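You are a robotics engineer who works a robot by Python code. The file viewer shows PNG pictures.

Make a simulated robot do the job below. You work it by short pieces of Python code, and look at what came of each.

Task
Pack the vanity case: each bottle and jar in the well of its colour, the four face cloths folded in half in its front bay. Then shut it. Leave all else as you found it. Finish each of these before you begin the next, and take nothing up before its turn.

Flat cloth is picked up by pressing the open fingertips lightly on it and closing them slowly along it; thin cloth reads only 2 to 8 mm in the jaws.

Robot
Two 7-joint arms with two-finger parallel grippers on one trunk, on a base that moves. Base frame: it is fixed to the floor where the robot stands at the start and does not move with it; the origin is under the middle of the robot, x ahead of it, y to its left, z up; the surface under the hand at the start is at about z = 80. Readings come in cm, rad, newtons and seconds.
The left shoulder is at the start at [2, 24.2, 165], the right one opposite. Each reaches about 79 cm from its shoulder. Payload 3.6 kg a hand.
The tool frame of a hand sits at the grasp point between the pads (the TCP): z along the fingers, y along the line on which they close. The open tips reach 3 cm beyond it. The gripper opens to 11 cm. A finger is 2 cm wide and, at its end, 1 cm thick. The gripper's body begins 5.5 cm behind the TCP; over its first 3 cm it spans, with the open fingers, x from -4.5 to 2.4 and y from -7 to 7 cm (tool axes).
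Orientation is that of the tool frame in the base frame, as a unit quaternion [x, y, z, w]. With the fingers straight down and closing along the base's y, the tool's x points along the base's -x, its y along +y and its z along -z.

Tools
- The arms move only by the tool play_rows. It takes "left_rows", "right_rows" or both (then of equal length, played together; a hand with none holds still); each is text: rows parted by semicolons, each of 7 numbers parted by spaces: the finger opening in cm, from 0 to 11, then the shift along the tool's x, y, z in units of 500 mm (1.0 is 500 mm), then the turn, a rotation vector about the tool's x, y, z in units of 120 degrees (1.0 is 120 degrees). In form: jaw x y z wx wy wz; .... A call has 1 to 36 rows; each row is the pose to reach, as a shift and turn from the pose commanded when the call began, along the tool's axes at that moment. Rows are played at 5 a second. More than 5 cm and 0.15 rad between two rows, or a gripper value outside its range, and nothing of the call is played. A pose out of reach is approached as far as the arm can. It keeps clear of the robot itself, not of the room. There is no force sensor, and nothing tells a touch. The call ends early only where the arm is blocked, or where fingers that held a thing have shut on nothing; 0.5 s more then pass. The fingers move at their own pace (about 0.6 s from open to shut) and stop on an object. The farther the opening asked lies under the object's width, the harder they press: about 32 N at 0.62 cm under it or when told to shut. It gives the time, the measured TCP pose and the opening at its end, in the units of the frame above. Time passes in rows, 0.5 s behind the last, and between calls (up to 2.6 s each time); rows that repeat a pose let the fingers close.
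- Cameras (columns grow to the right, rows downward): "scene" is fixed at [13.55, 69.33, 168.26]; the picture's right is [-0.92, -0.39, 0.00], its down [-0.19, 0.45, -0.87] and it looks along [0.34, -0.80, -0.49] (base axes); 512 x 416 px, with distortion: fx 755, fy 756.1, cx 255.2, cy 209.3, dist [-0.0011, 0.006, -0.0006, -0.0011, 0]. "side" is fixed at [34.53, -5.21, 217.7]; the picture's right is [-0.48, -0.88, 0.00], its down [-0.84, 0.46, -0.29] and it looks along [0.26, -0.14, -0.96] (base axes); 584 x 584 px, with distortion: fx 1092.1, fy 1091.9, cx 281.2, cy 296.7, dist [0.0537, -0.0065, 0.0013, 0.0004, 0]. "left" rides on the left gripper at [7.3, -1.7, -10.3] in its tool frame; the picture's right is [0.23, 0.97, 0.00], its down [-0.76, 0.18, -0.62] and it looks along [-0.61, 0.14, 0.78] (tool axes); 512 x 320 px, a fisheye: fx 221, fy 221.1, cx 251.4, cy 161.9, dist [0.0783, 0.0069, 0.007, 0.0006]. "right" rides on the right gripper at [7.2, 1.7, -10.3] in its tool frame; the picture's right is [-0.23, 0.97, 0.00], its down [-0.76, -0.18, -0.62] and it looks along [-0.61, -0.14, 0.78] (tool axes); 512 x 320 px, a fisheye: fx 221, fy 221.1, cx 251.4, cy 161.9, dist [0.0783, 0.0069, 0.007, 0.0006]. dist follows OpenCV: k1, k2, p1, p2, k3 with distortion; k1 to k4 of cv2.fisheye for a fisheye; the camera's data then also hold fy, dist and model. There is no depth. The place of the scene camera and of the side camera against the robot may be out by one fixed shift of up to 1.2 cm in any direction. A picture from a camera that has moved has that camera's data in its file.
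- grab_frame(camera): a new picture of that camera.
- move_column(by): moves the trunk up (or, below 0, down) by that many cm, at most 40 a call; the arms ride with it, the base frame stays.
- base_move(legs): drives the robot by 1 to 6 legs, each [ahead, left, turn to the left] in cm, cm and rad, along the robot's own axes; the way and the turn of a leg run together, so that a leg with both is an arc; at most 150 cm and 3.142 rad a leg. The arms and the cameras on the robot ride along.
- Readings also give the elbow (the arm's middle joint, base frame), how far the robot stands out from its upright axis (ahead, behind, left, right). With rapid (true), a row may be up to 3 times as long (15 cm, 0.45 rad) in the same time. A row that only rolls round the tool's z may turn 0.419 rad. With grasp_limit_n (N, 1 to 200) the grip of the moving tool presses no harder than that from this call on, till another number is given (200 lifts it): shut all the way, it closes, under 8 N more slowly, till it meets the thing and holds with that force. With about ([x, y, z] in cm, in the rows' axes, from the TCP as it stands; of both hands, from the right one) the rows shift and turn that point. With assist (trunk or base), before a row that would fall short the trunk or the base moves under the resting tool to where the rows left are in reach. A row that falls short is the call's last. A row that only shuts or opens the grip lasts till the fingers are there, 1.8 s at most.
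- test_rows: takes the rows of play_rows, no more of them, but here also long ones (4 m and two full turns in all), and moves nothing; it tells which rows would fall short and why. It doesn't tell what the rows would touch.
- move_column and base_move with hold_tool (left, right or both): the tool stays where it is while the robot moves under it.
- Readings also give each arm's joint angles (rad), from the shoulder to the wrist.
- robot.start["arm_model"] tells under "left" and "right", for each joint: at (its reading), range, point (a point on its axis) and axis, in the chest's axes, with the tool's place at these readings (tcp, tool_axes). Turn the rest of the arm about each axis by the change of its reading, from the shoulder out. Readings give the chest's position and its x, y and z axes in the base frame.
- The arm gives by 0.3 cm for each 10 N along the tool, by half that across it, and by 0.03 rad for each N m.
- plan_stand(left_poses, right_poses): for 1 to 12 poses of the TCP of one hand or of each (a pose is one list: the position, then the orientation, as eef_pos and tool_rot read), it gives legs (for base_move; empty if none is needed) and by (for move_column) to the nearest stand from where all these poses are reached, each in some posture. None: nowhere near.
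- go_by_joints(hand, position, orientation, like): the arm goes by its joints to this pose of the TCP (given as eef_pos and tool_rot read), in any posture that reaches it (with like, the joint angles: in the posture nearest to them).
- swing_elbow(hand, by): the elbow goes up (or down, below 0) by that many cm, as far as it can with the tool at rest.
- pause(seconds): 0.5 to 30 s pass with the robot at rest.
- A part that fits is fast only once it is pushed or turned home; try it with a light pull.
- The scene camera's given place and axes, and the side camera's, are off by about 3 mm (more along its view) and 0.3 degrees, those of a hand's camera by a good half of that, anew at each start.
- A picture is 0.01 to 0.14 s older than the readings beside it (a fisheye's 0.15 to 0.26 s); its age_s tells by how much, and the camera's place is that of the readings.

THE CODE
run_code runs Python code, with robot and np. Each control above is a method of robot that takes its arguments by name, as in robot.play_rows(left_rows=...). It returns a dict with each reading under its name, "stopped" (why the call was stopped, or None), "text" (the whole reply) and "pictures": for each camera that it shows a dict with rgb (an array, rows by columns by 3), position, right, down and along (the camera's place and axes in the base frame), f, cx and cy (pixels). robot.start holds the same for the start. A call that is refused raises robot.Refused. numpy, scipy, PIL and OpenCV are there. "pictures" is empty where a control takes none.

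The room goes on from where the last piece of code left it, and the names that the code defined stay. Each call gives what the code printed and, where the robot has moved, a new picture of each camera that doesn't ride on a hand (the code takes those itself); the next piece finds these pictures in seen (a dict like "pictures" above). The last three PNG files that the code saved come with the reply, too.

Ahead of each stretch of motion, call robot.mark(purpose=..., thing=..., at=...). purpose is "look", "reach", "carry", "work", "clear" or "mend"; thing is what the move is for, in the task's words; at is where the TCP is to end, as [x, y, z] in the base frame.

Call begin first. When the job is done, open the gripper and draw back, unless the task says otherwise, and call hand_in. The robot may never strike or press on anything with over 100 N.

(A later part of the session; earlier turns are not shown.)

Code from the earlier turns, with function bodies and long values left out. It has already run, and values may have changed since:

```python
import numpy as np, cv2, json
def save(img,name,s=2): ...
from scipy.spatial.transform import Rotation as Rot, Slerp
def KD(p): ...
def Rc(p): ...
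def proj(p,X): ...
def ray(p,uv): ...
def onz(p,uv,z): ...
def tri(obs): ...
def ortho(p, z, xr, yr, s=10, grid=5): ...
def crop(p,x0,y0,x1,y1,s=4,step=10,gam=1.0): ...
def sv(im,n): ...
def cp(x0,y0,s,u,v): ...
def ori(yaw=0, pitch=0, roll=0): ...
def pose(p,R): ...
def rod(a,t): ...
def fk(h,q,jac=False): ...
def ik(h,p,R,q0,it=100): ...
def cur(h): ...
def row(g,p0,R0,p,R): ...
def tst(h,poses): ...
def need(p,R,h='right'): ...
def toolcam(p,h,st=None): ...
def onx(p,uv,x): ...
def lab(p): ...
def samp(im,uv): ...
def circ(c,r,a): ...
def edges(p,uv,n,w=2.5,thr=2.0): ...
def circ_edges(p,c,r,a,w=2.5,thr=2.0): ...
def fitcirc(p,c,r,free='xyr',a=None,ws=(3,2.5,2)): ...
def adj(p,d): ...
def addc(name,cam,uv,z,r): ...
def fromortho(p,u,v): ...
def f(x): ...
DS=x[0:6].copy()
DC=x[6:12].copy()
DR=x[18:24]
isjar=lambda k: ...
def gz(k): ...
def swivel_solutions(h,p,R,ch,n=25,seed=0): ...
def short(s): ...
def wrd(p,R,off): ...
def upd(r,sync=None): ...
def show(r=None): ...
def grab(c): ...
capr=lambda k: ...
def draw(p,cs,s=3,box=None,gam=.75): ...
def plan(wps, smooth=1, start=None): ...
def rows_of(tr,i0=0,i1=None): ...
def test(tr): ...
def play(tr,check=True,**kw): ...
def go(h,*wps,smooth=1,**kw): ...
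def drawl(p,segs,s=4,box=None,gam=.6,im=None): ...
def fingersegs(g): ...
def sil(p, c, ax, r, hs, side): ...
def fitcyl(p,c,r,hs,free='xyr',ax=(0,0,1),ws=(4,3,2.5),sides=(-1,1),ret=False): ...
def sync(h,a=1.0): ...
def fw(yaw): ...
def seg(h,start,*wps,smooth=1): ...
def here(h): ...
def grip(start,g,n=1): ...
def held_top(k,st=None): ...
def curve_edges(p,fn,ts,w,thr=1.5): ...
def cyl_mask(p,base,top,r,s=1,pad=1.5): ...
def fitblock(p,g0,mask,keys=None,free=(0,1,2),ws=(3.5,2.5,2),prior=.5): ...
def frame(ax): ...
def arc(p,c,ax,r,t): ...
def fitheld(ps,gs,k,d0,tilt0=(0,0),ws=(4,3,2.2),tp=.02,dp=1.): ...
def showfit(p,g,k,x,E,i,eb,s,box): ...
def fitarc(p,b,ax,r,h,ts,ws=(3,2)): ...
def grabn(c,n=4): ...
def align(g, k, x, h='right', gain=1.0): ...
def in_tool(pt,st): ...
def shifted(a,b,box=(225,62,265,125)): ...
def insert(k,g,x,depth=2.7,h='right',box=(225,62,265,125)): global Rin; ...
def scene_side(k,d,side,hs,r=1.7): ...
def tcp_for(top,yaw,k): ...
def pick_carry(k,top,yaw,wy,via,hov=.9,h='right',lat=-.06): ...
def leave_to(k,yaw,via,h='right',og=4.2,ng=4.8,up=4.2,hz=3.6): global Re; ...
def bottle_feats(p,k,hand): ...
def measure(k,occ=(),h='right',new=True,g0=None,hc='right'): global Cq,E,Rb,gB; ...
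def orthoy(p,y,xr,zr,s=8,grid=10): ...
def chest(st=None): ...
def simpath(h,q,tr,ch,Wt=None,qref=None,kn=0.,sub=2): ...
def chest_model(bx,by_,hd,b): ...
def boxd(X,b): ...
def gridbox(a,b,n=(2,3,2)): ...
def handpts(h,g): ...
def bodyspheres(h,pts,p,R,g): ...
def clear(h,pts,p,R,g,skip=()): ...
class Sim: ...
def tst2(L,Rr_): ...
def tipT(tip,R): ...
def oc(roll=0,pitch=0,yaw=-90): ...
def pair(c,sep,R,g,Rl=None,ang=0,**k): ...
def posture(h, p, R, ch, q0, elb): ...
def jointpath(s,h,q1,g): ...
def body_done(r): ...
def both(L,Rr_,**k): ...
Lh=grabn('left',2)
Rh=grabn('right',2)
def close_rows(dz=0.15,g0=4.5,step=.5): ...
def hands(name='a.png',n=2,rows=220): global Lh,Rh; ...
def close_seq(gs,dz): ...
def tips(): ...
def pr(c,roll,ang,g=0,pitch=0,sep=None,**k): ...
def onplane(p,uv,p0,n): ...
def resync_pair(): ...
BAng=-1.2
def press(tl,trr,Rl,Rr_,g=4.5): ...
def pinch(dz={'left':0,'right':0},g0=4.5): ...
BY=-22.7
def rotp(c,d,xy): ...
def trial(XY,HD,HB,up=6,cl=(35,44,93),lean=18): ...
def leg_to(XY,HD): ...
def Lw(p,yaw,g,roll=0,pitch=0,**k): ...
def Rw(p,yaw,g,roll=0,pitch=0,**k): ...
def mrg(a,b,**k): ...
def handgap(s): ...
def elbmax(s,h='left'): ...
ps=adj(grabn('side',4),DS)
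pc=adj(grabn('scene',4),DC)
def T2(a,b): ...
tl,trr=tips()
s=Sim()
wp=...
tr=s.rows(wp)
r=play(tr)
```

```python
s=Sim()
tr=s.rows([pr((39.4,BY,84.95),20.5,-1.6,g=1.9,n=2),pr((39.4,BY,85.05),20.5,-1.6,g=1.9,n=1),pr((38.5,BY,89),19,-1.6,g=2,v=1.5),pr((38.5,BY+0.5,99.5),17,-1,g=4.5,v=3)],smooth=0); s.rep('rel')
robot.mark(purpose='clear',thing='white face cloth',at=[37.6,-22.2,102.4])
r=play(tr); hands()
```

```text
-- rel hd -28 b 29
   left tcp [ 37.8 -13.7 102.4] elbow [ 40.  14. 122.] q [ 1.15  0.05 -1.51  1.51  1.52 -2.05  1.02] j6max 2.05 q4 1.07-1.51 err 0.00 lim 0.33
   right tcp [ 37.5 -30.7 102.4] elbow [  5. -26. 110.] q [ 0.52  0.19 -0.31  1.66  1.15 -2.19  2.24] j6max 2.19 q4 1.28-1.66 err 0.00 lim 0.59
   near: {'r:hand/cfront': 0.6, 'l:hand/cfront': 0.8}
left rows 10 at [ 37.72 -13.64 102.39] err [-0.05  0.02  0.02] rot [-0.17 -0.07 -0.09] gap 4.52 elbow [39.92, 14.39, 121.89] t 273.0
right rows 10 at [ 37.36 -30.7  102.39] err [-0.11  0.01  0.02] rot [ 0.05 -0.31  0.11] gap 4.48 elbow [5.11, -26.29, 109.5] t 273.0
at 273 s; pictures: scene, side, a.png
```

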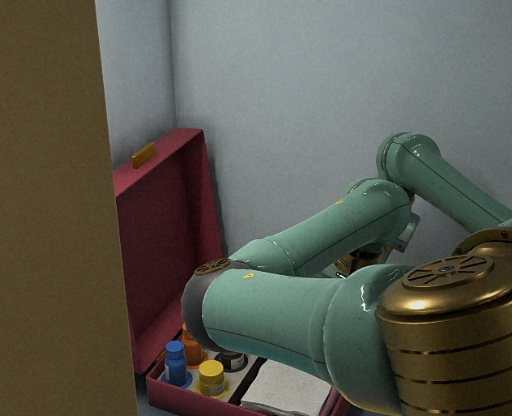

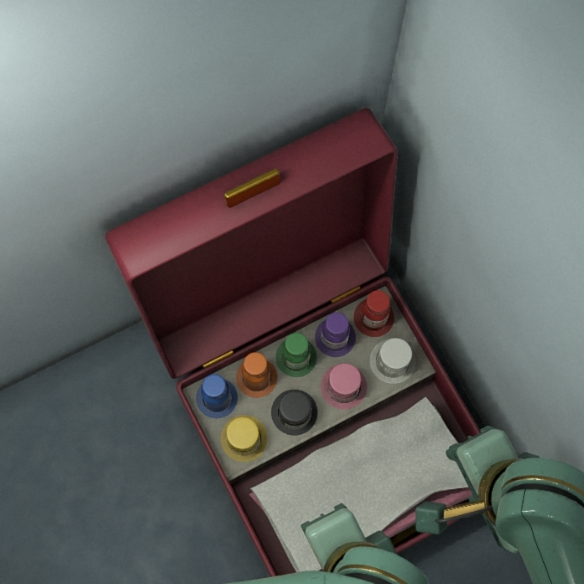

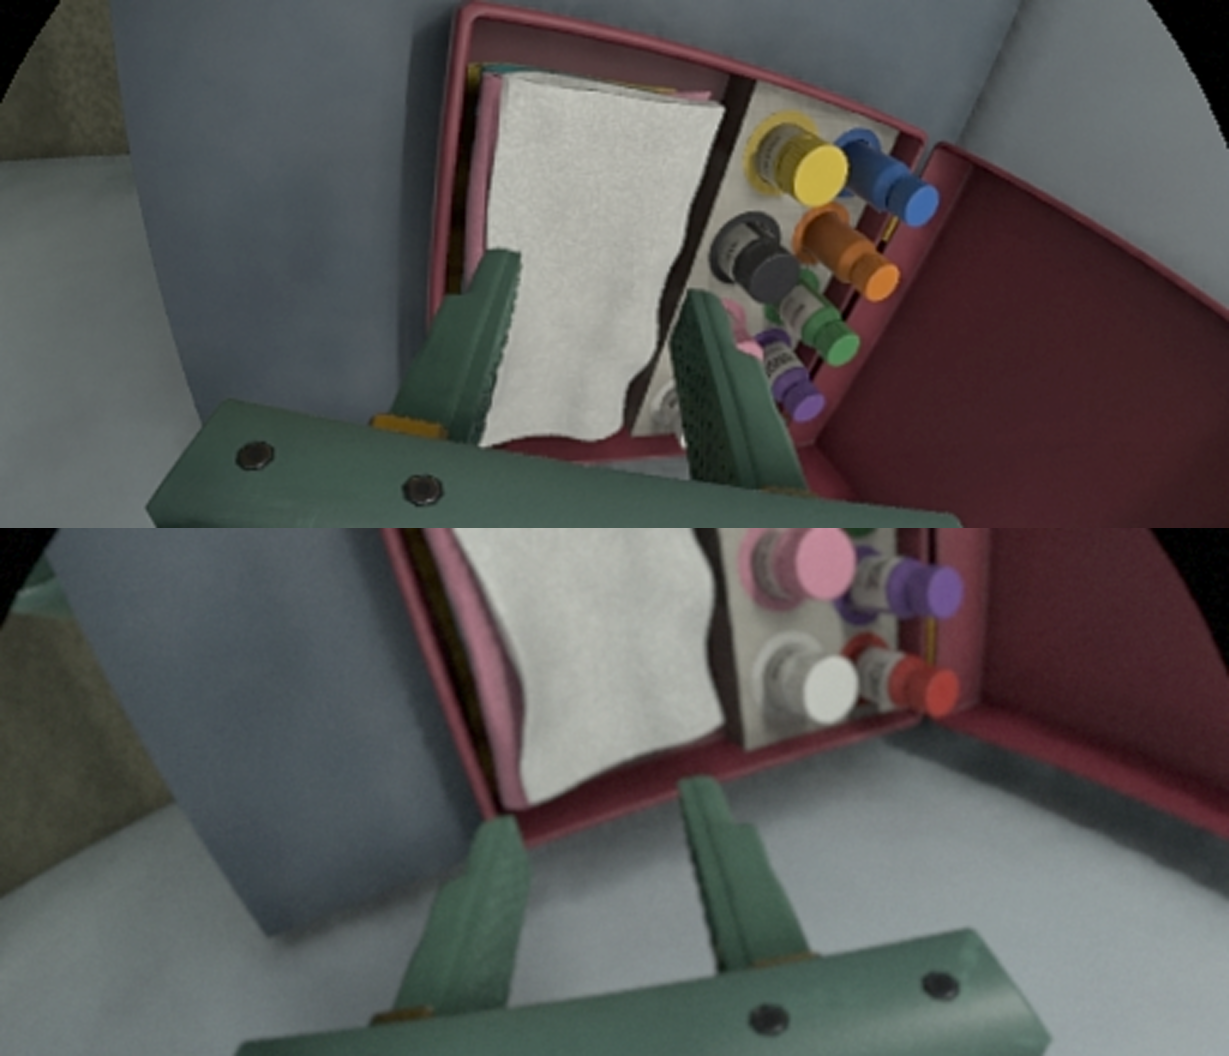

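```python
L0,R0h=Lh,Rh
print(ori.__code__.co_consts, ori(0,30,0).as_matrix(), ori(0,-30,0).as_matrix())
def lidR(dn,yaw=-1.2):
    # tool pointing forward, dn degrees below horizontal, closing along y, camera underneath
    a=np.radians(dn); z=np.array([np.cos(a),0,-np.sin(a)]); y=np.array([0,1.,0]); x=np.cross(y,z)
    return Rot.from_euler('z',yaw,degrees=True)*Rot.from_matrix(np.c_[x,y,z])
HG=np.array([65.3,-23.15,86.2]); P0=np.array([71.8,-23.3,117.6])
def lidP(th,P=None,H=None,yaw=-1.2):
    P=P0 if P is None else P; H=HG if H is None else H
    ax=Rot.from_euler('z',yaw,degrees=True).apply([0,1,0])
    return H+Rot.from_rotvec(-np.radians(th)*ax).apply(P-H)
def lw(P,dn,g,e=0.6,**k):
    R=lidR(dn); return dict(right=(np.array(P)-R.apply([0,0,3-e]),R,g),**k)
print(lidP(96))
for HD,B,XY in ((2,29.2,None),(-6,29.2,(1.2,0)),(8,29.2,None)):
    print('=====',HD,B,XY)
    s=Sim(); s.body(hd=HD,xy=None if XY is None else np.array(XY,float)); s.rep('piv',4)
    s.rows([lw((55,-17,116),66,8,v=4),lw(P0+np.array([-5,0,5]),55,8,v=3),lw(P0,55,8,v=2)]); s.rep('reach',4)
    for t0,t1 in ((0,32),(32,64),(64,96)):
        s.rows([lw(lidP(t),55-20*t/96,0,n=1) for t in np.arange(t0+4,t1+1,4)],smooth=0); s.rep('arc',4)
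```

```text
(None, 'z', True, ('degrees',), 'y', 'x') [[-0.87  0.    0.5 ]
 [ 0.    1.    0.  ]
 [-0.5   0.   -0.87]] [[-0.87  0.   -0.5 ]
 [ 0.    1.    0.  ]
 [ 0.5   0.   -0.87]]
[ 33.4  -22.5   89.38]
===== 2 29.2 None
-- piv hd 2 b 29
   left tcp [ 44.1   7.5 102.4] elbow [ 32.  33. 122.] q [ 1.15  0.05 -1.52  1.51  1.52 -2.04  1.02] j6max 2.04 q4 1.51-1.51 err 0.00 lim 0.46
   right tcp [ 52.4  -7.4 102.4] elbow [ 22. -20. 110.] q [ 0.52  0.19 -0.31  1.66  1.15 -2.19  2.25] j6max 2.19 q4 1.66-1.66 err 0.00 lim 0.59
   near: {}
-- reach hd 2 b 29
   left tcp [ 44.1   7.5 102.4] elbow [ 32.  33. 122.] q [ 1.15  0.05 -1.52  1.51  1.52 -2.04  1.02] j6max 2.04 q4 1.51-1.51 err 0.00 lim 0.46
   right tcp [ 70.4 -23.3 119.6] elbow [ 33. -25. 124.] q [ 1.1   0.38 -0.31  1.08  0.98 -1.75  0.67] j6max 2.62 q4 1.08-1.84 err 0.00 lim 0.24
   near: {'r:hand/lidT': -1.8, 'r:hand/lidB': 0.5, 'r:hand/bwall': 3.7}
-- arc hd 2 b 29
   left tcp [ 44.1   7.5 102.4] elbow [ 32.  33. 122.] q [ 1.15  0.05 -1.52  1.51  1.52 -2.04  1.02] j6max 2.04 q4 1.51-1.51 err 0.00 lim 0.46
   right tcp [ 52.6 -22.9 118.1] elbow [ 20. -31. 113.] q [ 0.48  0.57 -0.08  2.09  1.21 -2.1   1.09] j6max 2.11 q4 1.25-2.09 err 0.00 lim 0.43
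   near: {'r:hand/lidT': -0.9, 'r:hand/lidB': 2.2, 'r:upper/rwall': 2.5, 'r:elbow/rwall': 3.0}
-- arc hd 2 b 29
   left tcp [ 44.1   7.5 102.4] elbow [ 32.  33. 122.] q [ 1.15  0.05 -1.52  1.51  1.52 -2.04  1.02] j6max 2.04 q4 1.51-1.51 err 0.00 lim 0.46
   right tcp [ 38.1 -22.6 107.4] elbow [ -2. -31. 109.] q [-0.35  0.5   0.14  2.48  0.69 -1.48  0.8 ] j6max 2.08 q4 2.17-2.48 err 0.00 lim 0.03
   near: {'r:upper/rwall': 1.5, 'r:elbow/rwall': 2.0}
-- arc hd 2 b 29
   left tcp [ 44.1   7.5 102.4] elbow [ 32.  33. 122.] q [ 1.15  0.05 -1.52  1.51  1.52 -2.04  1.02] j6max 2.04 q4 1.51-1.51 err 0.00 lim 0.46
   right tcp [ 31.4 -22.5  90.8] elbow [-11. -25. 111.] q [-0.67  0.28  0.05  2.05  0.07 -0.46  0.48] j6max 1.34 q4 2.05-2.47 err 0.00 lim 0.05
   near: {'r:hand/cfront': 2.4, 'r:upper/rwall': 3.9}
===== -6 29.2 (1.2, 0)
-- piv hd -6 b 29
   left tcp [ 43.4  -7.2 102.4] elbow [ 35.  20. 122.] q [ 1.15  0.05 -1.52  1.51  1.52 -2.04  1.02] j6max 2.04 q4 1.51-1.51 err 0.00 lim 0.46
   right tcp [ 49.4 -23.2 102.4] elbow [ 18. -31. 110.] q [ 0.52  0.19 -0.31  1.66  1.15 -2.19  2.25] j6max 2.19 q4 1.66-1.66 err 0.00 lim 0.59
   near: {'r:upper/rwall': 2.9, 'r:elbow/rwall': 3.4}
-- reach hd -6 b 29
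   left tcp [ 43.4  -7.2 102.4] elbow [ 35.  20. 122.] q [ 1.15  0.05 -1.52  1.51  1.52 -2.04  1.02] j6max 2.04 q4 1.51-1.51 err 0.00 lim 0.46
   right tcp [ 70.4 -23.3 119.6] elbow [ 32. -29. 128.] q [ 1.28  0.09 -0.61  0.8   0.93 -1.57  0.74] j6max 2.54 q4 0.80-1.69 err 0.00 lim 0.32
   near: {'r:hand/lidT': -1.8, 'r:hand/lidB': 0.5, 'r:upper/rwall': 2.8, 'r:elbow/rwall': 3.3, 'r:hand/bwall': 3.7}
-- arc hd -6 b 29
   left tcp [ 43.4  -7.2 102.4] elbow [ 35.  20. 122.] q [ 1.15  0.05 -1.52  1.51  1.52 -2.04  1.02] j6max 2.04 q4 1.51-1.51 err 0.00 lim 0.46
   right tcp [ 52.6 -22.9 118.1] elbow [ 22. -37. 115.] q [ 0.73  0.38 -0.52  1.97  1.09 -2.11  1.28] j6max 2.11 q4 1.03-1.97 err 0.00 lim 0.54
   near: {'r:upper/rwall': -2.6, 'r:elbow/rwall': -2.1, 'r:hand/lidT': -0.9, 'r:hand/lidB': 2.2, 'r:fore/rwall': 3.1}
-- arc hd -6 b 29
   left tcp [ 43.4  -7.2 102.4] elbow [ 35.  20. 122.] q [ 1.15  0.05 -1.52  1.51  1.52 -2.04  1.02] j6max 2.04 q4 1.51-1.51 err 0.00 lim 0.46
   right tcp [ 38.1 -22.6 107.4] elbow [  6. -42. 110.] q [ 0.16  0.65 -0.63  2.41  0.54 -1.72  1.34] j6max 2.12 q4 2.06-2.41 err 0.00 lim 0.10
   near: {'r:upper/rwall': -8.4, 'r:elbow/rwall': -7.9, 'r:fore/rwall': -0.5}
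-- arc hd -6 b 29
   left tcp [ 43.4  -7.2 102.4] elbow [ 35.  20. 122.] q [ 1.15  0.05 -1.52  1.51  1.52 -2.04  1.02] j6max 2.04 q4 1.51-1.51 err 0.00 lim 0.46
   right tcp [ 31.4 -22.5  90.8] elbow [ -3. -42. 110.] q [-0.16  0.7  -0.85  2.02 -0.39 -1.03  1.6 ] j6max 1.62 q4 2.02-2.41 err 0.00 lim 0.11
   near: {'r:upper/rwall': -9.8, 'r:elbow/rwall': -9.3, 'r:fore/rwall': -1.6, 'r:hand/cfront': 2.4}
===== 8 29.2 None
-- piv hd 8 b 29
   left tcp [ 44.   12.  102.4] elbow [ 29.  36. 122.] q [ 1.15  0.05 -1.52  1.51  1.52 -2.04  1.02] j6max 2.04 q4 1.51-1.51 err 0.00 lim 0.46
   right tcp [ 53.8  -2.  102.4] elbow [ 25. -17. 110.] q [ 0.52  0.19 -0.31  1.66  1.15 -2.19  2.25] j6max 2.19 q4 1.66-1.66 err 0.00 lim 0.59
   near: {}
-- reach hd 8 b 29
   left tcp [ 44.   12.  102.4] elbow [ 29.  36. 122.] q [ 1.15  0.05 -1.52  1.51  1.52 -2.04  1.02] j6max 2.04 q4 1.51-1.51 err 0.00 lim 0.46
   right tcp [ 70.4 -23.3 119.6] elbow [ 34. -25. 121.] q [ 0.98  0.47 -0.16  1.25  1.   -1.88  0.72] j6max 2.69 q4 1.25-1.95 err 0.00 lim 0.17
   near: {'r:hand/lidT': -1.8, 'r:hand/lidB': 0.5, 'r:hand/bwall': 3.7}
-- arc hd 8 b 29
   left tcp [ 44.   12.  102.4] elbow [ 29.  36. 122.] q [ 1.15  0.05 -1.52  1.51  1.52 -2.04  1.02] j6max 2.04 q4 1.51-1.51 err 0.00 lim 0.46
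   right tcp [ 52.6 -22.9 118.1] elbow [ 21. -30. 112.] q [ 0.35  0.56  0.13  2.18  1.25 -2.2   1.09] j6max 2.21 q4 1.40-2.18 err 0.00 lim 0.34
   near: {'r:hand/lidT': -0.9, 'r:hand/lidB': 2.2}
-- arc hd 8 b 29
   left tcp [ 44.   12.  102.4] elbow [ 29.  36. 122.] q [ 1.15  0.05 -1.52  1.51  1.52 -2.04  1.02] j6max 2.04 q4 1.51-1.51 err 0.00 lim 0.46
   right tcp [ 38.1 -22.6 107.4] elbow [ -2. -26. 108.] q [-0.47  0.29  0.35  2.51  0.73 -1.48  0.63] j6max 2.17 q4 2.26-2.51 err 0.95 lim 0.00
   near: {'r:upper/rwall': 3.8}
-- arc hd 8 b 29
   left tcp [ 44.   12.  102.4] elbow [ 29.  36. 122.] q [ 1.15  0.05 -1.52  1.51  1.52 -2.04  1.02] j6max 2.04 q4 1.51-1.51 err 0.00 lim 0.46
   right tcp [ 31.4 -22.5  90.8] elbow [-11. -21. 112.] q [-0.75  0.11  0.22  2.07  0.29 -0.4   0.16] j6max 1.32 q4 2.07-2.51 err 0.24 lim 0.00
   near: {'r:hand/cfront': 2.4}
at 273 s; pictures: none, as the robot has not moved
```

```python
for HD,B,XY in ((6,19,(1.2,8.6)),(8,19,(1.2,12)),(10,16,(1.2,11))):
    print('=====',HD,B,XY)
    s=Sim(); s.body(hd=HD,xy=np.array(XY,float)); s.body(b=B); s.rep('piv',4)
    s.rows([lw((59,-15,120),62,8,v=4),lw(P0+np.array([-4,0,5]),55,8,v=3),lw(P0,55,8,v=2)]); s.rep('reach',5)
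    s.rows([lw(lidP(t),55-15*t/96,0,n=1) for t in np.arange(4,97,4)],smooth=0); s.rep('arc',6)
```

```text
===== 6 19 (1.2, 8.6)
-- piv hd 6 b 19
   left tcp [ 43.9  10.3 112.6] elbow [ 29.  34. 133.] q [ 1.13  0.05 -1.52  1.47  1.51 -2.02  0.98] j6max 2.04 q4 1.47-1.51 err 0.00 lim 0.45
   right tcp [ 53.2  -4.  112.6] elbow [ 24. -18. 120.] q [ 0.52  0.19 -0.32  1.61  1.13 -2.16  2.22] j6max 2.19 q4 1.61-1.66 err 0.00 lim 0.59
   near: {}
-- reach hd 6 b 19
   left tcp [ 43.9  10.3 112.6] elbow [ 29.  34. 133.] q [ 1.13  0.05 -1.52  1.47  1.51 -2.02  0.98] j6max 2.02 q4 1.47-1.47 err 0.00 lim 0.45
   right tcp [ 70.4 -23.3 119.6] elbow [ 31. -26. 131.] q [ 0.91  0.48 -0.4   1.03  0.93 -1.43  0.61] j6max 2.21 q4 1.03-1.72 err 0.00 lim 0.61
   near: {'r:hand/lidT': -1.7, 'r:hand/lidB': 0.5, 'r:hand/bwall': 3.7}
-- arc hd 6 b 19
   left tcp [ 43.9  10.3 112.6] elbow [ 29.  34. 133.] q [ 1.13  0.05 -1.52  1.47  1.51 -2.02  0.98] j6max 2.02 q4 1.47-1.47 err 0.00 lim 0.45
   right tcp [ 31.6 -22.5  90.9] elbow [ -6. -27. 120.] q [-0.56  0.35 -0.08  1.66 -0.41 -0.32  0.99] j6max 1.64 q4 1.21-2.24 err 0.00 lim 0.28
   near: {'r:upper/rwall': -3.4, 'r:elbow/rwall': -2.9, 'r:hand/lidT': -0.9, 'r:fore/rwall': 2.1, 'r:hand/lidB': 2.2, 'r:hand/cfront': 2.4}
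===== 8 19 (1.2, 12)
-- piv hd 8 b 19
   left tcp [ 43.9  15.2 112.6] elbow [ 28.  39. 133.] q [ 1.13  0.05 -1.52  1.47  1.51 -2.02  0.98] j6max 2.04 q4 1.47-1.51 err 0.00 lim 0.45
   right tcp [ 53.6   1.2 112.6] elbow [ 25. -14. 120.] q [ 0.52  0.19 -0.32  1.61  1.13 -2.16  2.22] j6max 2.19 q4 1.61-1.66 err 0.00 lim 0.59
   near: {}
-- reach hd 8 b 19
   left tcp [ 43.9  15.2 112.6] elbow [ 28.  39. 133.] q [ 1.13  0.05 -1.52  1.47  1.51 -2.02  0.98] j6max 2.02 q4 1.47-1.47 err 0.00 lim 0.45
   right tcp [ 70.4 -23.3 119.6] elbow [ 31. -24. 130.] q [ 0.86  0.55 -0.3   1.04  0.95 -1.44  0.53] j6max 2.22 q4 1.04-1.75 err 0.00 lim 0.61
   near: {'r:hand/lidT': -1.7, 'r:hand/lidB': 0.5, 'r:hand/bwall': 3.7}
-- arc hd 8 b 19
   left tcp [ 43.9  15.2 112.6] elbow [ 28.  39. 133.] q [ 1.13  0.05 -1.52  1.47  1.51 -2.02  0.98] j6max 2.02 q4 1.47-1.47 err 0.00 lim 0.45
   right tcp [ 31.6 -22.5  90.9] elbow [ -6. -23. 120.] q [-0.61  0.3   0.07  1.64 -0.04 -0.22  0.54] j6max 1.60 q4 1.22-2.22 err 0.00 lim 0.29
   near: {'r:hand/lidT': -0.9, 'r:upper/rwall': 0.2, 'r:elbow/rwall': 0.7, 'r:hand/lidB': 2.2, 'r:hand/cfront': 2.4, 'r:fore/rwall': 4.3}
===== 10 16 (1.2, 11)
-- piv hd 10 b 16
   left tcp [ 43.7  15.7 115.6] elbow [ 27.  39. 136.] q [ 1.13  0.05 -1.52  1.46  1.51 -2.01  0.97] j6max 2.04 q4 1.46-1.51 err 0.00 lim 0.45
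   right tcp [ 54.    2.  115.6] elbow [ 26. -14. 123.] q [ 0.52  0.19 -0.32  1.6   1.13 -2.15  2.22] j6max 2.19 q4 1.60-1.66 err 0.00 lim 0.59
   near: {}
-- reach hd 10 b 16
   left tcp [ 43.7  15.7 115.6] elbow [ 27.  39. 136.] q [ 1.13  0.05 -1.52  1.46  1.51 -2.01  0.97] j6max 2.01 q4 1.46-1.46 err 0.00 lim 0.45
   right tcp [ 70.4 -23.3 119.6] elbow [ 31. -25. 132.] q [ 0.79  0.58 -0.31  1.05  0.93 -1.36  0.54] j6max 2.18 q4 1.05-1.75 err 0.00 lim 0.62
   near: {'r:hand/lidT': -1.7, 'r:hand/lidB': 0.5, 'r:hand/bwall': 3.7}
-- arc hd 10 b 16
   left tcp [ 43.7  15.7 115.6] elbow [ 27.  39. 136.] q [ 1.13  0.05 -1.52  1.46  1.51 -2.01  0.97] j6max 2.01 q4 1.46-1.46 err 0.00 lim 0.45
   right tcp [ 31.6 -22.5  90.9] elbow [ -5. -22. 122.] q [-0.57  0.24  0.08  1.51 -0.27 -0.12  0.68] j6max 1.50 q4 1.23-2.16 err 0.00 lim 0.35
   near: {'r:upper/rwall': -1.1, 'r:hand/lidT': -0.9, 'r:elbow/rwall': -0.6, 'r:hand/lidB': 2.2, 'r:hand/cfront': 2.4, 'r:fore/rwall': 3.5}
at 273 s; pictures: none, as the robot has not moved
```

```python
def dnf(t): return float(np.interp(t,[0,30,55,75,96],[55,60,58,52,41]))
def lidtrial(HD,B,XY,verb=False):
    s=Sim(); s.body(hd=HD,xy=np.array(XY,float)); s.body(b=B)
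    s.rows([lw((59,-13,121),62,8,v=4),lw(P0+np.array([-4,0,5]),55,8,v=3),lw(P0,55,8,v=2)])
    q4a=s.q['right'][3]; ymin=0; q4m=0; j6=9; j5=[]
    for t in np.arange(6,97,6):
        s.rows([lw(lidP(t),dnf(t),0,n=2)],smooth=0)
        q=s.q['right']; ymin=min(ymin,s.el_['right'][1]); q4m=max(q4m,q[3]); j6=min(j6,abs(q[5])); j5.append(q[4])
    print(HD,B,XY,'q4 open %.2f max %.2f  elbow ymin %.1f  j6min %.2f  j5 %.1f..%.1f  Lelb'%(q4a,q4m,ymin,j6,min(j5),max(j5)),np.round(s.el_['left']),'err',s.info.get('right',{}).get('err') if isinstance(s.info.get('right'),dict) else '')
    return s
s=Sim(); s.body(hd=0); print(s.__dict__.keys(), s.info)
```

```text
dict_keys(['q', 't', 'b', 'hd', 'xy', 'mc', 'info', 'el_left', 'el_right']) {'left': {'j6': np.float64(2.043444363201964), 'q4': [np.float64(1.509464246409578), np.float64(1.5094642464095795)], 'err': np.float64(2.5062531711346137e-14), 'lim': np.float64(0.45517904679050014)}, 'right': {'j6': np.float64(2.1895086584114147), 'q4': [np.float64(1.6586941782154085), np.float64(1.65869417821541)], 'err': np.float64(3.5704330589399866e-14), 'lim': np.float64(0.5913794557415657)}}
at 273 s; pictures: none, as the robot has not moved
```

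```python
def lidtrial(HD,B,XY,verb=False):
    s=Sim(); s.body(hd=HD,xy=np.array(XY,float)); s.body(b=B)
    s.rows([lw((59,-13,121),62,8,v=4),lw(P0+np.array([-4,0,5]),55,8,v=3),lw(P0,55,8,v=2)])
    q4a=s.q['right'][3]; ymin=0; q4m=0; j6=9; j5=[]
    for t in np.arange(6,97,6):
        s.rows([lw(lidP(t),dnf(t),0,n=2)],smooth=0)
        q=s.q['right']; ymin=min(ymin,s.el_right[1]); q4m=max(q4m,q[3]); j6=min(j6,abs(q[5])); j5.append(q[4])
    print(HD,B,XY,'q4 open %.2f max %.2f  elbow ymin %.1f  j6min %.2f  j5 %.1f..%.1f  Lelb'%(q4a,q4m,ymin,j6,min(j5),max(j5)),np.round(s.el_left),'err %.2f j6max %.2f'%(s.info['right']['err'],s.info['right']['j6']))
    return s
for HD,B,XY in ((4,29.2,(1.2,14)),(7,29.2,(1.2,17)),(4,24,(1.2,16)),(8,24,(1.2,16)),(12,24,(1.2,14)),(12,22,(1.2,18))):
    lidtrial(HD,B,XY)
```

```text
4 29.2 (1.2, 14) q4 open 1.05 max 2.39  elbow ymin -29.3  j6min 0.73  j5 0.8..1.5  Lelb [ 31.  39. 122.] err 0.00 j6max 2.62
7 29.2 (1.2, 17) q4 open 1.07 max 2.36  elbow ymin -25.9  j6min 0.97  j5 1.0..1.6  Lelb [ 30.  44. 122.] err 0.00 j6max 2.64
4 24 (1.2, 16) q4 open 0.93 max 2.23  elbow ymin -29.7  j6min 0.43  j5 0.6..1.4  Lelb [ 31.  41. 127.] err 0.00 j6max 2.35
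8 24 (1.2, 16) q4 open 1.06 max 2.27  elbow ymin -28.7  j6min 0.45  j5 0.8..1.4  Lelb [ 29.  43. 127.] err 0.00 j6max 2.39
12 24 (1.2, 14) q4 open 1.20 max 2.33  elbow ymin -29.2  j6min 0.43  j5 0.7..1.4  Lelb [ 27.  43. 127.] err 0.00 j6max 2.45
12 22 (1.2, 18) q4 open 1.08 max 2.21  elbow ymin -26.5  j6min 0.40  j5 0.9..1.4  Lelb [ 27.  47. 129.] err 0.00 j6max 2.35
at 273 s; pictures: none, as the robot has not moved
```

```python
robot.mark(purpose='reach',thing='lid of the vanity case, by its brass tab',at=[70.4,-23.3,119.6])
r=robot.base_move(legs=[leg_to((0.9,16.5),6.5)]); body_done(r)
ps=adj(grabn('side',4),DS); pc=adj(grabn('scene',4),DC)
sv(crop(ps,170,270,520,584,s=3),'a.png'); sv(crop(pc,135,255,395,416,s=4),'b.png')
```

```text
body: hd 6.9 b 29.2 chest [  2.31  16.49 136.04] xy [1.18, 16.29, 0.123] L [43.57, 18.71, 102.37] [29.39, 42.99, 121.9] 4.52 R [53.01, 4.44, 102.41] [24.1, -10.3, 109.5] 4.48 None []
at 275 s; pictures: scene, side, a.png, b.png
```

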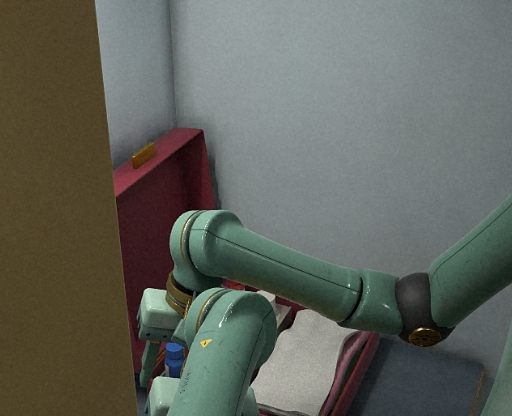

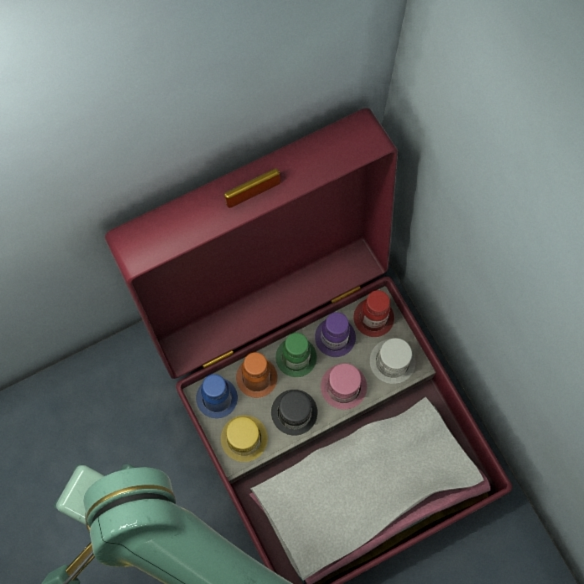

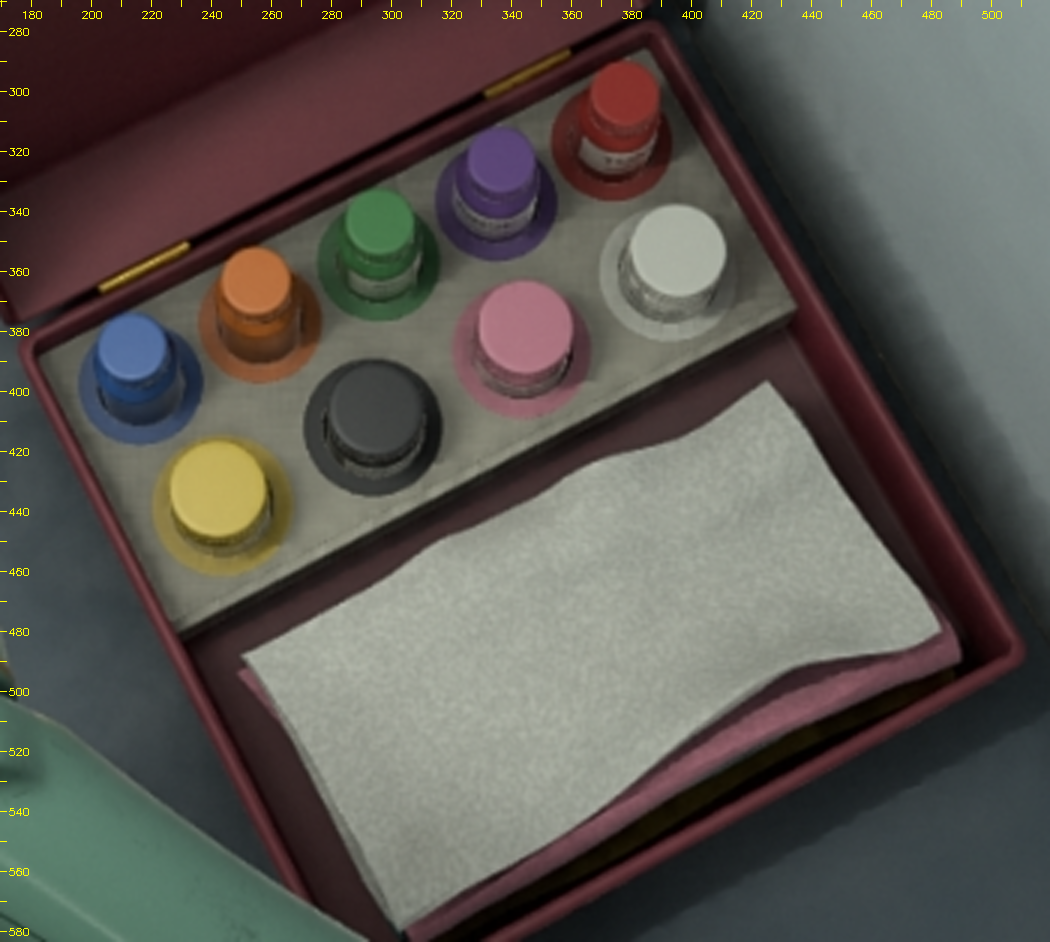

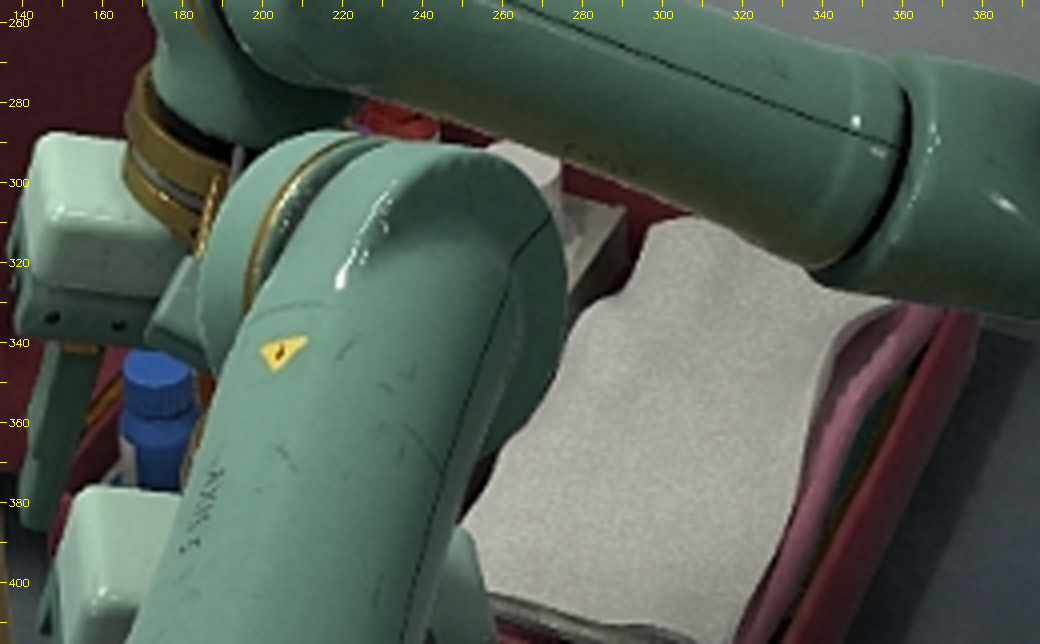

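```python
print('hem R',T2((424.5,396.5),(297,311)))
print('fold R',T2((483,479),(358,330)))
print('fold Rp',T2((433,491),(341,346)))
print('fold L',T2((302,579),(316,415)))
print('pink R',T2((489,489),(368,333)))
print('rim corner',T2((509,486),(380,318)))
sv(crop(ps,205,155,305,220,s=10),'a.png'); sv(crop(pc,110,125,190,185,s=12),'b.png')
```

```text
hem R (array([ 49.  , -34.17,  85.46]), [[0.1, 0.1], [-0.0, 0.0]])
fold R (array([ 37.47, -35.37,  83.82]), [[-2.4, -2.4], [2.3, 0.2]])
fold Rp (array([ 38.94, -29.26,  84.41]), [[-1.2, -1.2], [1.2, 0.1]])
fold L (array([ 37.33, -10.44,  86.2 ]), [[0.4, 0.4], [-0.4, -0.0]])
pink R (array([ 35.9 , -35.48,  83.58]), [[-1.0, -1.0], [1.0, 0.1]])
rim corner (array([ 34.73, -37.29,  85.98]), [[0.9, 0.9], [-0.7, -0.0]])
at 275 s; pictures: a.png, b.png
```

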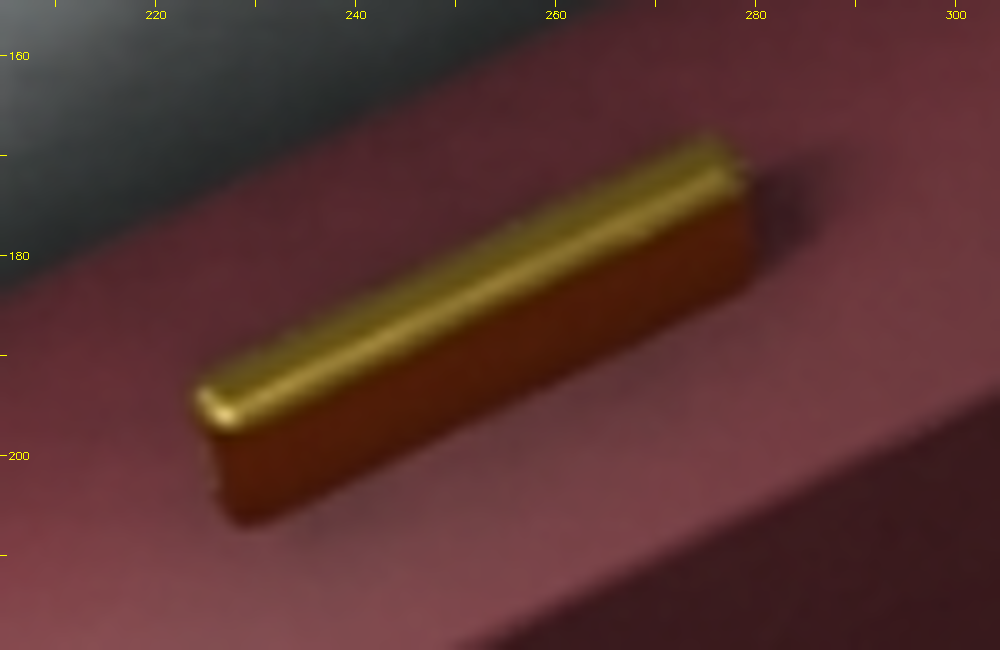

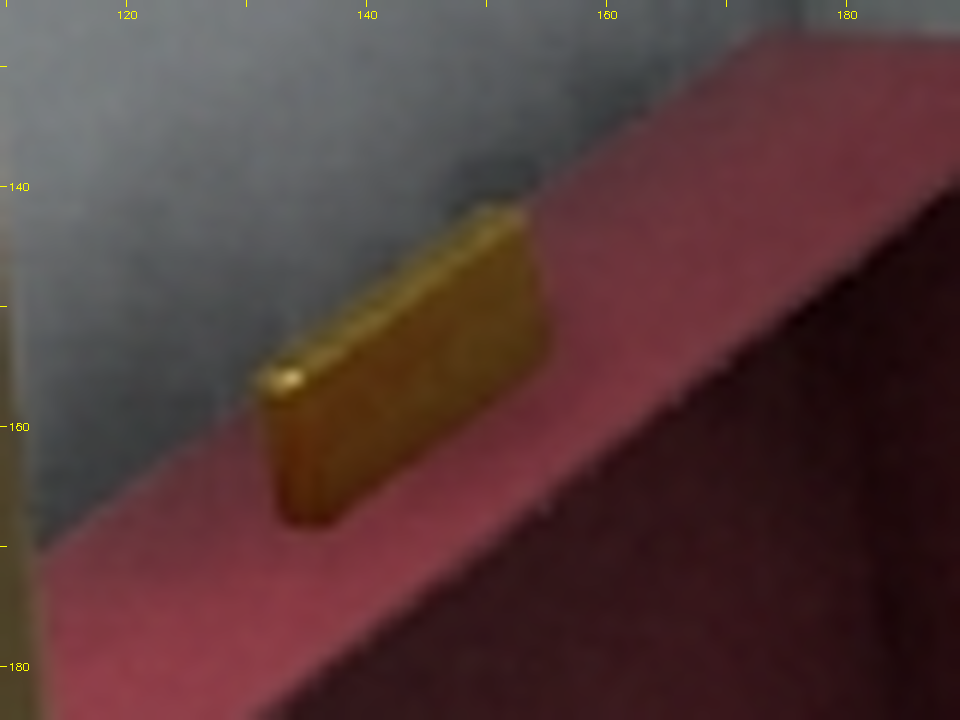

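```python
s=Sim()
wpl=[Rw((56.5,-11,97.5),-72,7,roll=10,pitch=18,v=4),Rw((59.5,-28,93.8),-85,7,roll=4,pitch=34,v=3),Rw((59.5,-28,93.8),-85,7,roll=4,pitch=34,n=1)]
tr=s.rows(wpl); s.rep('look',6); print(test(tr))
p,R=s.t['right'][:2]; print('cam',p+R.apply([7.2,1.7,-10.3]))
s.rows([Rw((57,-25,103),-55,7.5,roll=20,pitch=8,v=3.5),lw((60,-23.3,120),48,8,v=4),lw(P0+np.array([-4,0,5]),52,8,v=3)]); s.rep('totab',6)
```

```text
-- look hd 7 b 29
   left tcp [ 43.6  18.7 102.4] elbow [ 29.  43. 122.] q [ 1.15  0.05 -1.52  1.51  1.52 -2.04  1.02] j6max 2.04 q4 1.51-1.51 err 0.00 lim 0.46
   right tcp [ 59.1 -26.4  96.3] elbow [ 28. -19. 116.] q [ 0.72  0.5  -0.43  0.97  0.62 -1.82  2.22] j6max 2.21 q4 0.97-1.66 err 0.00 lim 0.62
   near: {'r:hand/bottles': 2.6, 'r:hand/jars': 5.0, 'r:hand/lidL': 5.3}
every row is in reach
cam [ 59.09 -14.53 100.87]
-- totab hd 7 b 29
   left tcp [ 43.6  18.7 102.4] elbow [ 29.  43. 122.] q [ 1.15  0.05 -1.52  1.51  1.52 -2.04  1.02] j6max 2.04 q4 1.51-1.51 err 0.00 lim 0.46
   right tcp [ 66.3 -23.3 124.5] elbow [ 30. -25. 124.] q [ 0.99  0.75 -0.27  1.37  1.29 -1.86  0.76] j6max 1.86 q4 1.07-1.80 err 0.00 lim 0.71
   near: {'r:hand/lidT': 2.7, 'r:hand/bottles': 3.4, 'r:upper/rwall': 3.5, 'r:elbow/rwall': 4.0, 'r:hand/jars': 5.6}
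at 275 s; pictures: scene, side
```

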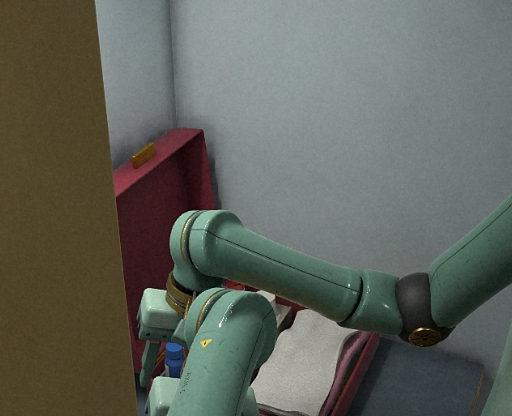

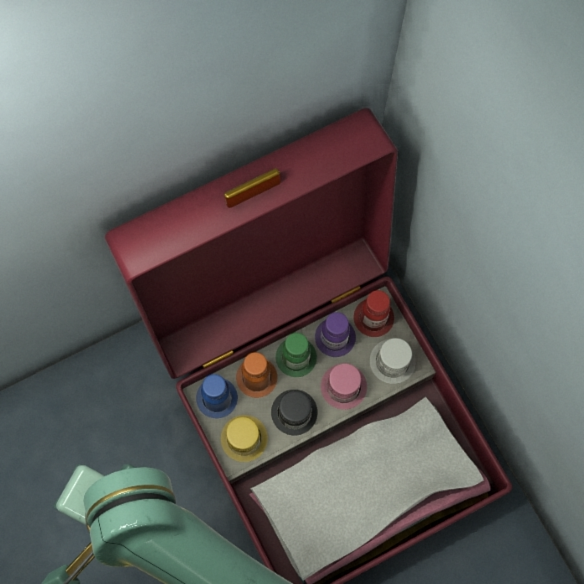

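```python
s=Sim()
wpl=[Rw((56.5,-12,97.8),-72,7,roll=10,pitch=18,v=4),Rw((61,-30,94.0),-86,7,roll=5,pitch=34,v=3),Rw((61,-30,94.0),-86,7,roll=5,pitch=34,n=1)]
tr=s.rows(wpl); s.rep('look',6)
robot.mark(purpose='look',thing='hems of the folded face cloths, before shutting the lid',at=[60.6,-28.4,96.5])
r=play(tr)
Rl=adj(grabn('right',5),DR)
sv(crop(Rl,0,0,512,250,s=2,step=40),'a.png')
print([np.round(proj(Rl,np.array(X))) for X in [(49,-34,85),(49,-10,84),(49,-22,84)]])
sv(crop(Rl,60,0,250,170,s=6,gam=0.8),'b.png')
```

```text
-- look hd 7 b 29
   left tcp [ 43.6  18.7 102.4] elbow [ 29.  43. 122.] q [ 1.15  0.05 -1.52  1.51  1.52 -2.04  1.02] j6max 2.04 q4 1.51-1.51 err 0.00 lim 0.46
   right tcp [ 60.6 -28.4  96.5] elbow [ 30. -19. 117.] q [ 0.79  0.5  -0.46  0.83  0.59 -1.7   2.15] j6max 2.22 q4 0.83-1.66 err 0.00 lim 0.62
   near: {'r:hand/bottles': 3.0, 'r:hand/jars': 5.1, 'r:wrist/lidT': 5.5, 'r:hand/lidL': 5.5, 'r:hand/lidB': 5.8, 'r:cam/lidL': 5.8}
right rows 13 at [ 60.64 -28.33  96.43] err [ 0.02  0.02 -0.05] rot [-0.01  0.05  0.05] gap 6.92 elbow [29.7, -18.32, 117.0] t 278.7
[array([[130.,  98.]]), array([[ -93., -190.]]), array([[54.,  1.]])]
at 279 s; pictures: scene, side, a.png, b.png
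```

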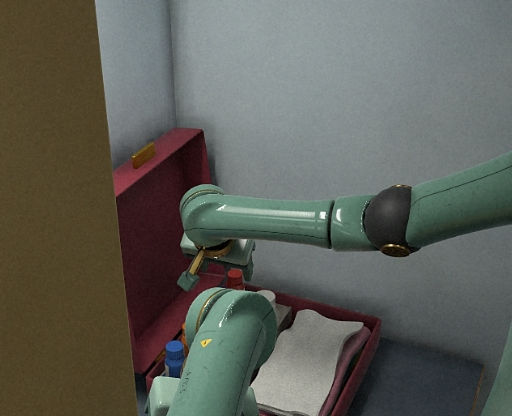

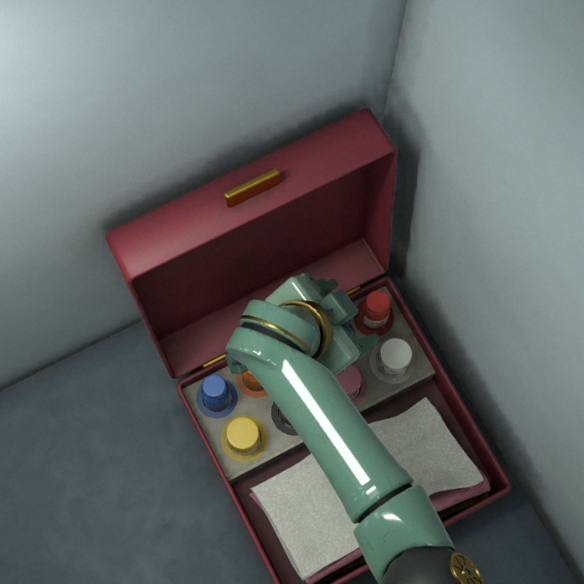

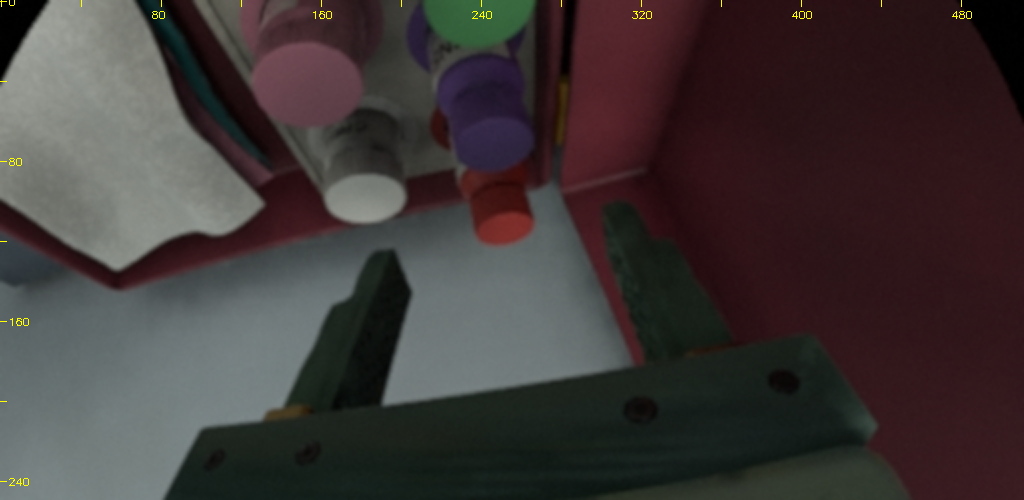

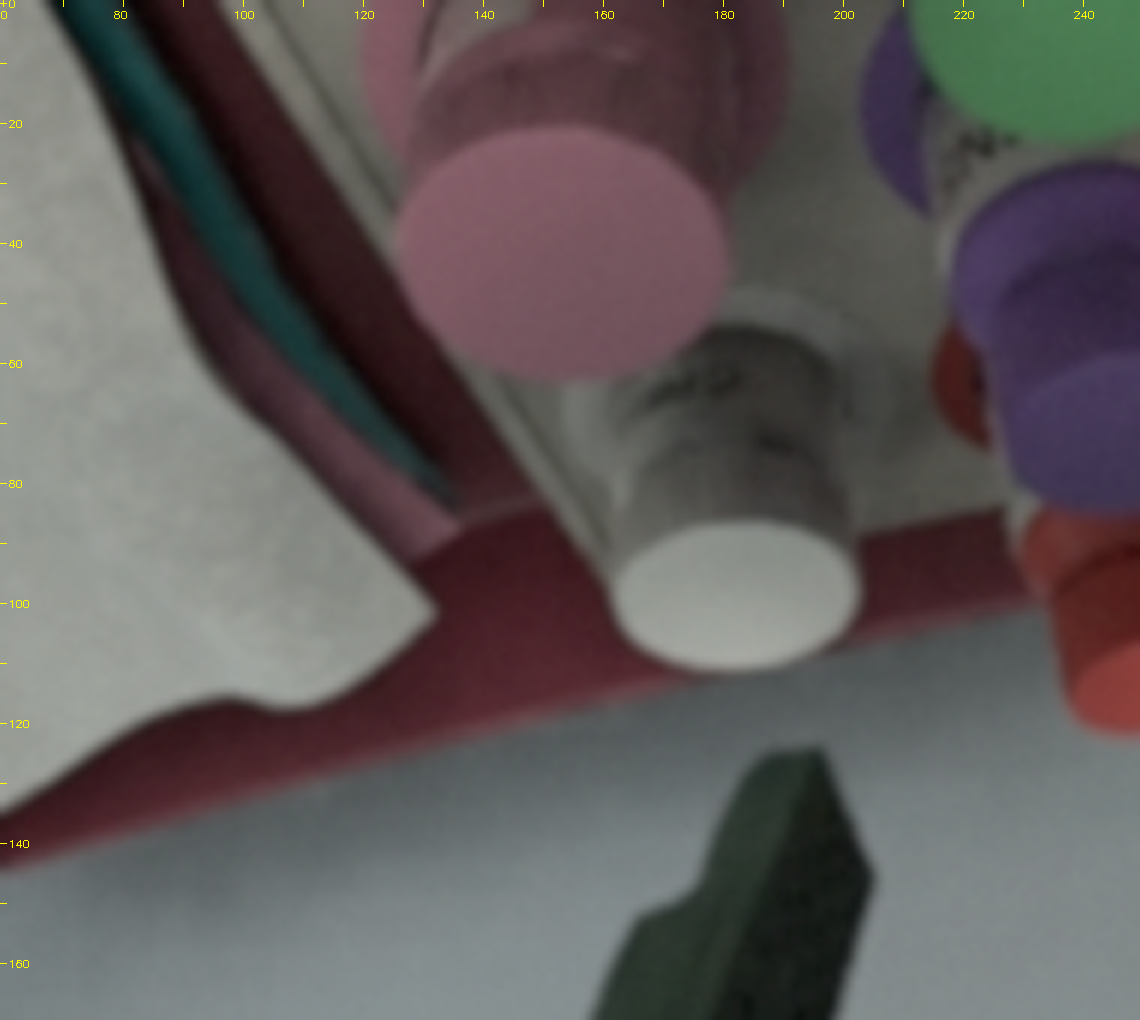

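```python
Rl=adj(grabn('right',12),DR)
sv(crop(Rl,45,0,150,125,s=9,gam=0.5),'a.png')
ps=adj(grabn('side',6),DS); pc=adj(grabn('scene',8),DC)
sv(crop(pc,235,295,385,416,s=8,gam=0.8),'b.png')
print('white corner',tri([(Rl,(132.5,102)),(ps,(424.5,396.5)),(pc,(297,311))]))
for z in (83,83.5): print('pink corner',onz(Rl,(136.5,87),z),'occl',onz(Rl,(129,93),z),onz(Rl,(112,76),z),onz(Rl,(95,60),z))
print('teal corner',onz(Rl,(136,83),82.2))
```

```text
white corner (array([ 49.08, -34.3 ,  85.33]), [[-1.0, -0.2], [0.5, -0.8], [-0.2, 0.1]])
pink corner [ 49.35 -34.72  83.  ] occl [ 47.99 -35.3   83.  ] [ 47.82 -31.93  83.  ] [ 47.58 -29.18  83.  ]
pink corner [ 49.66 -34.21  83.5 ] occl [ 48.35 -34.78  83.5 ] [ 48.18 -31.5   83.5 ] [ 47.94 -28.83  83.5 ]
teal corner [ 49.15 -34.86  82.2 ]
at 279 s; pictures: a.png, b.png
```

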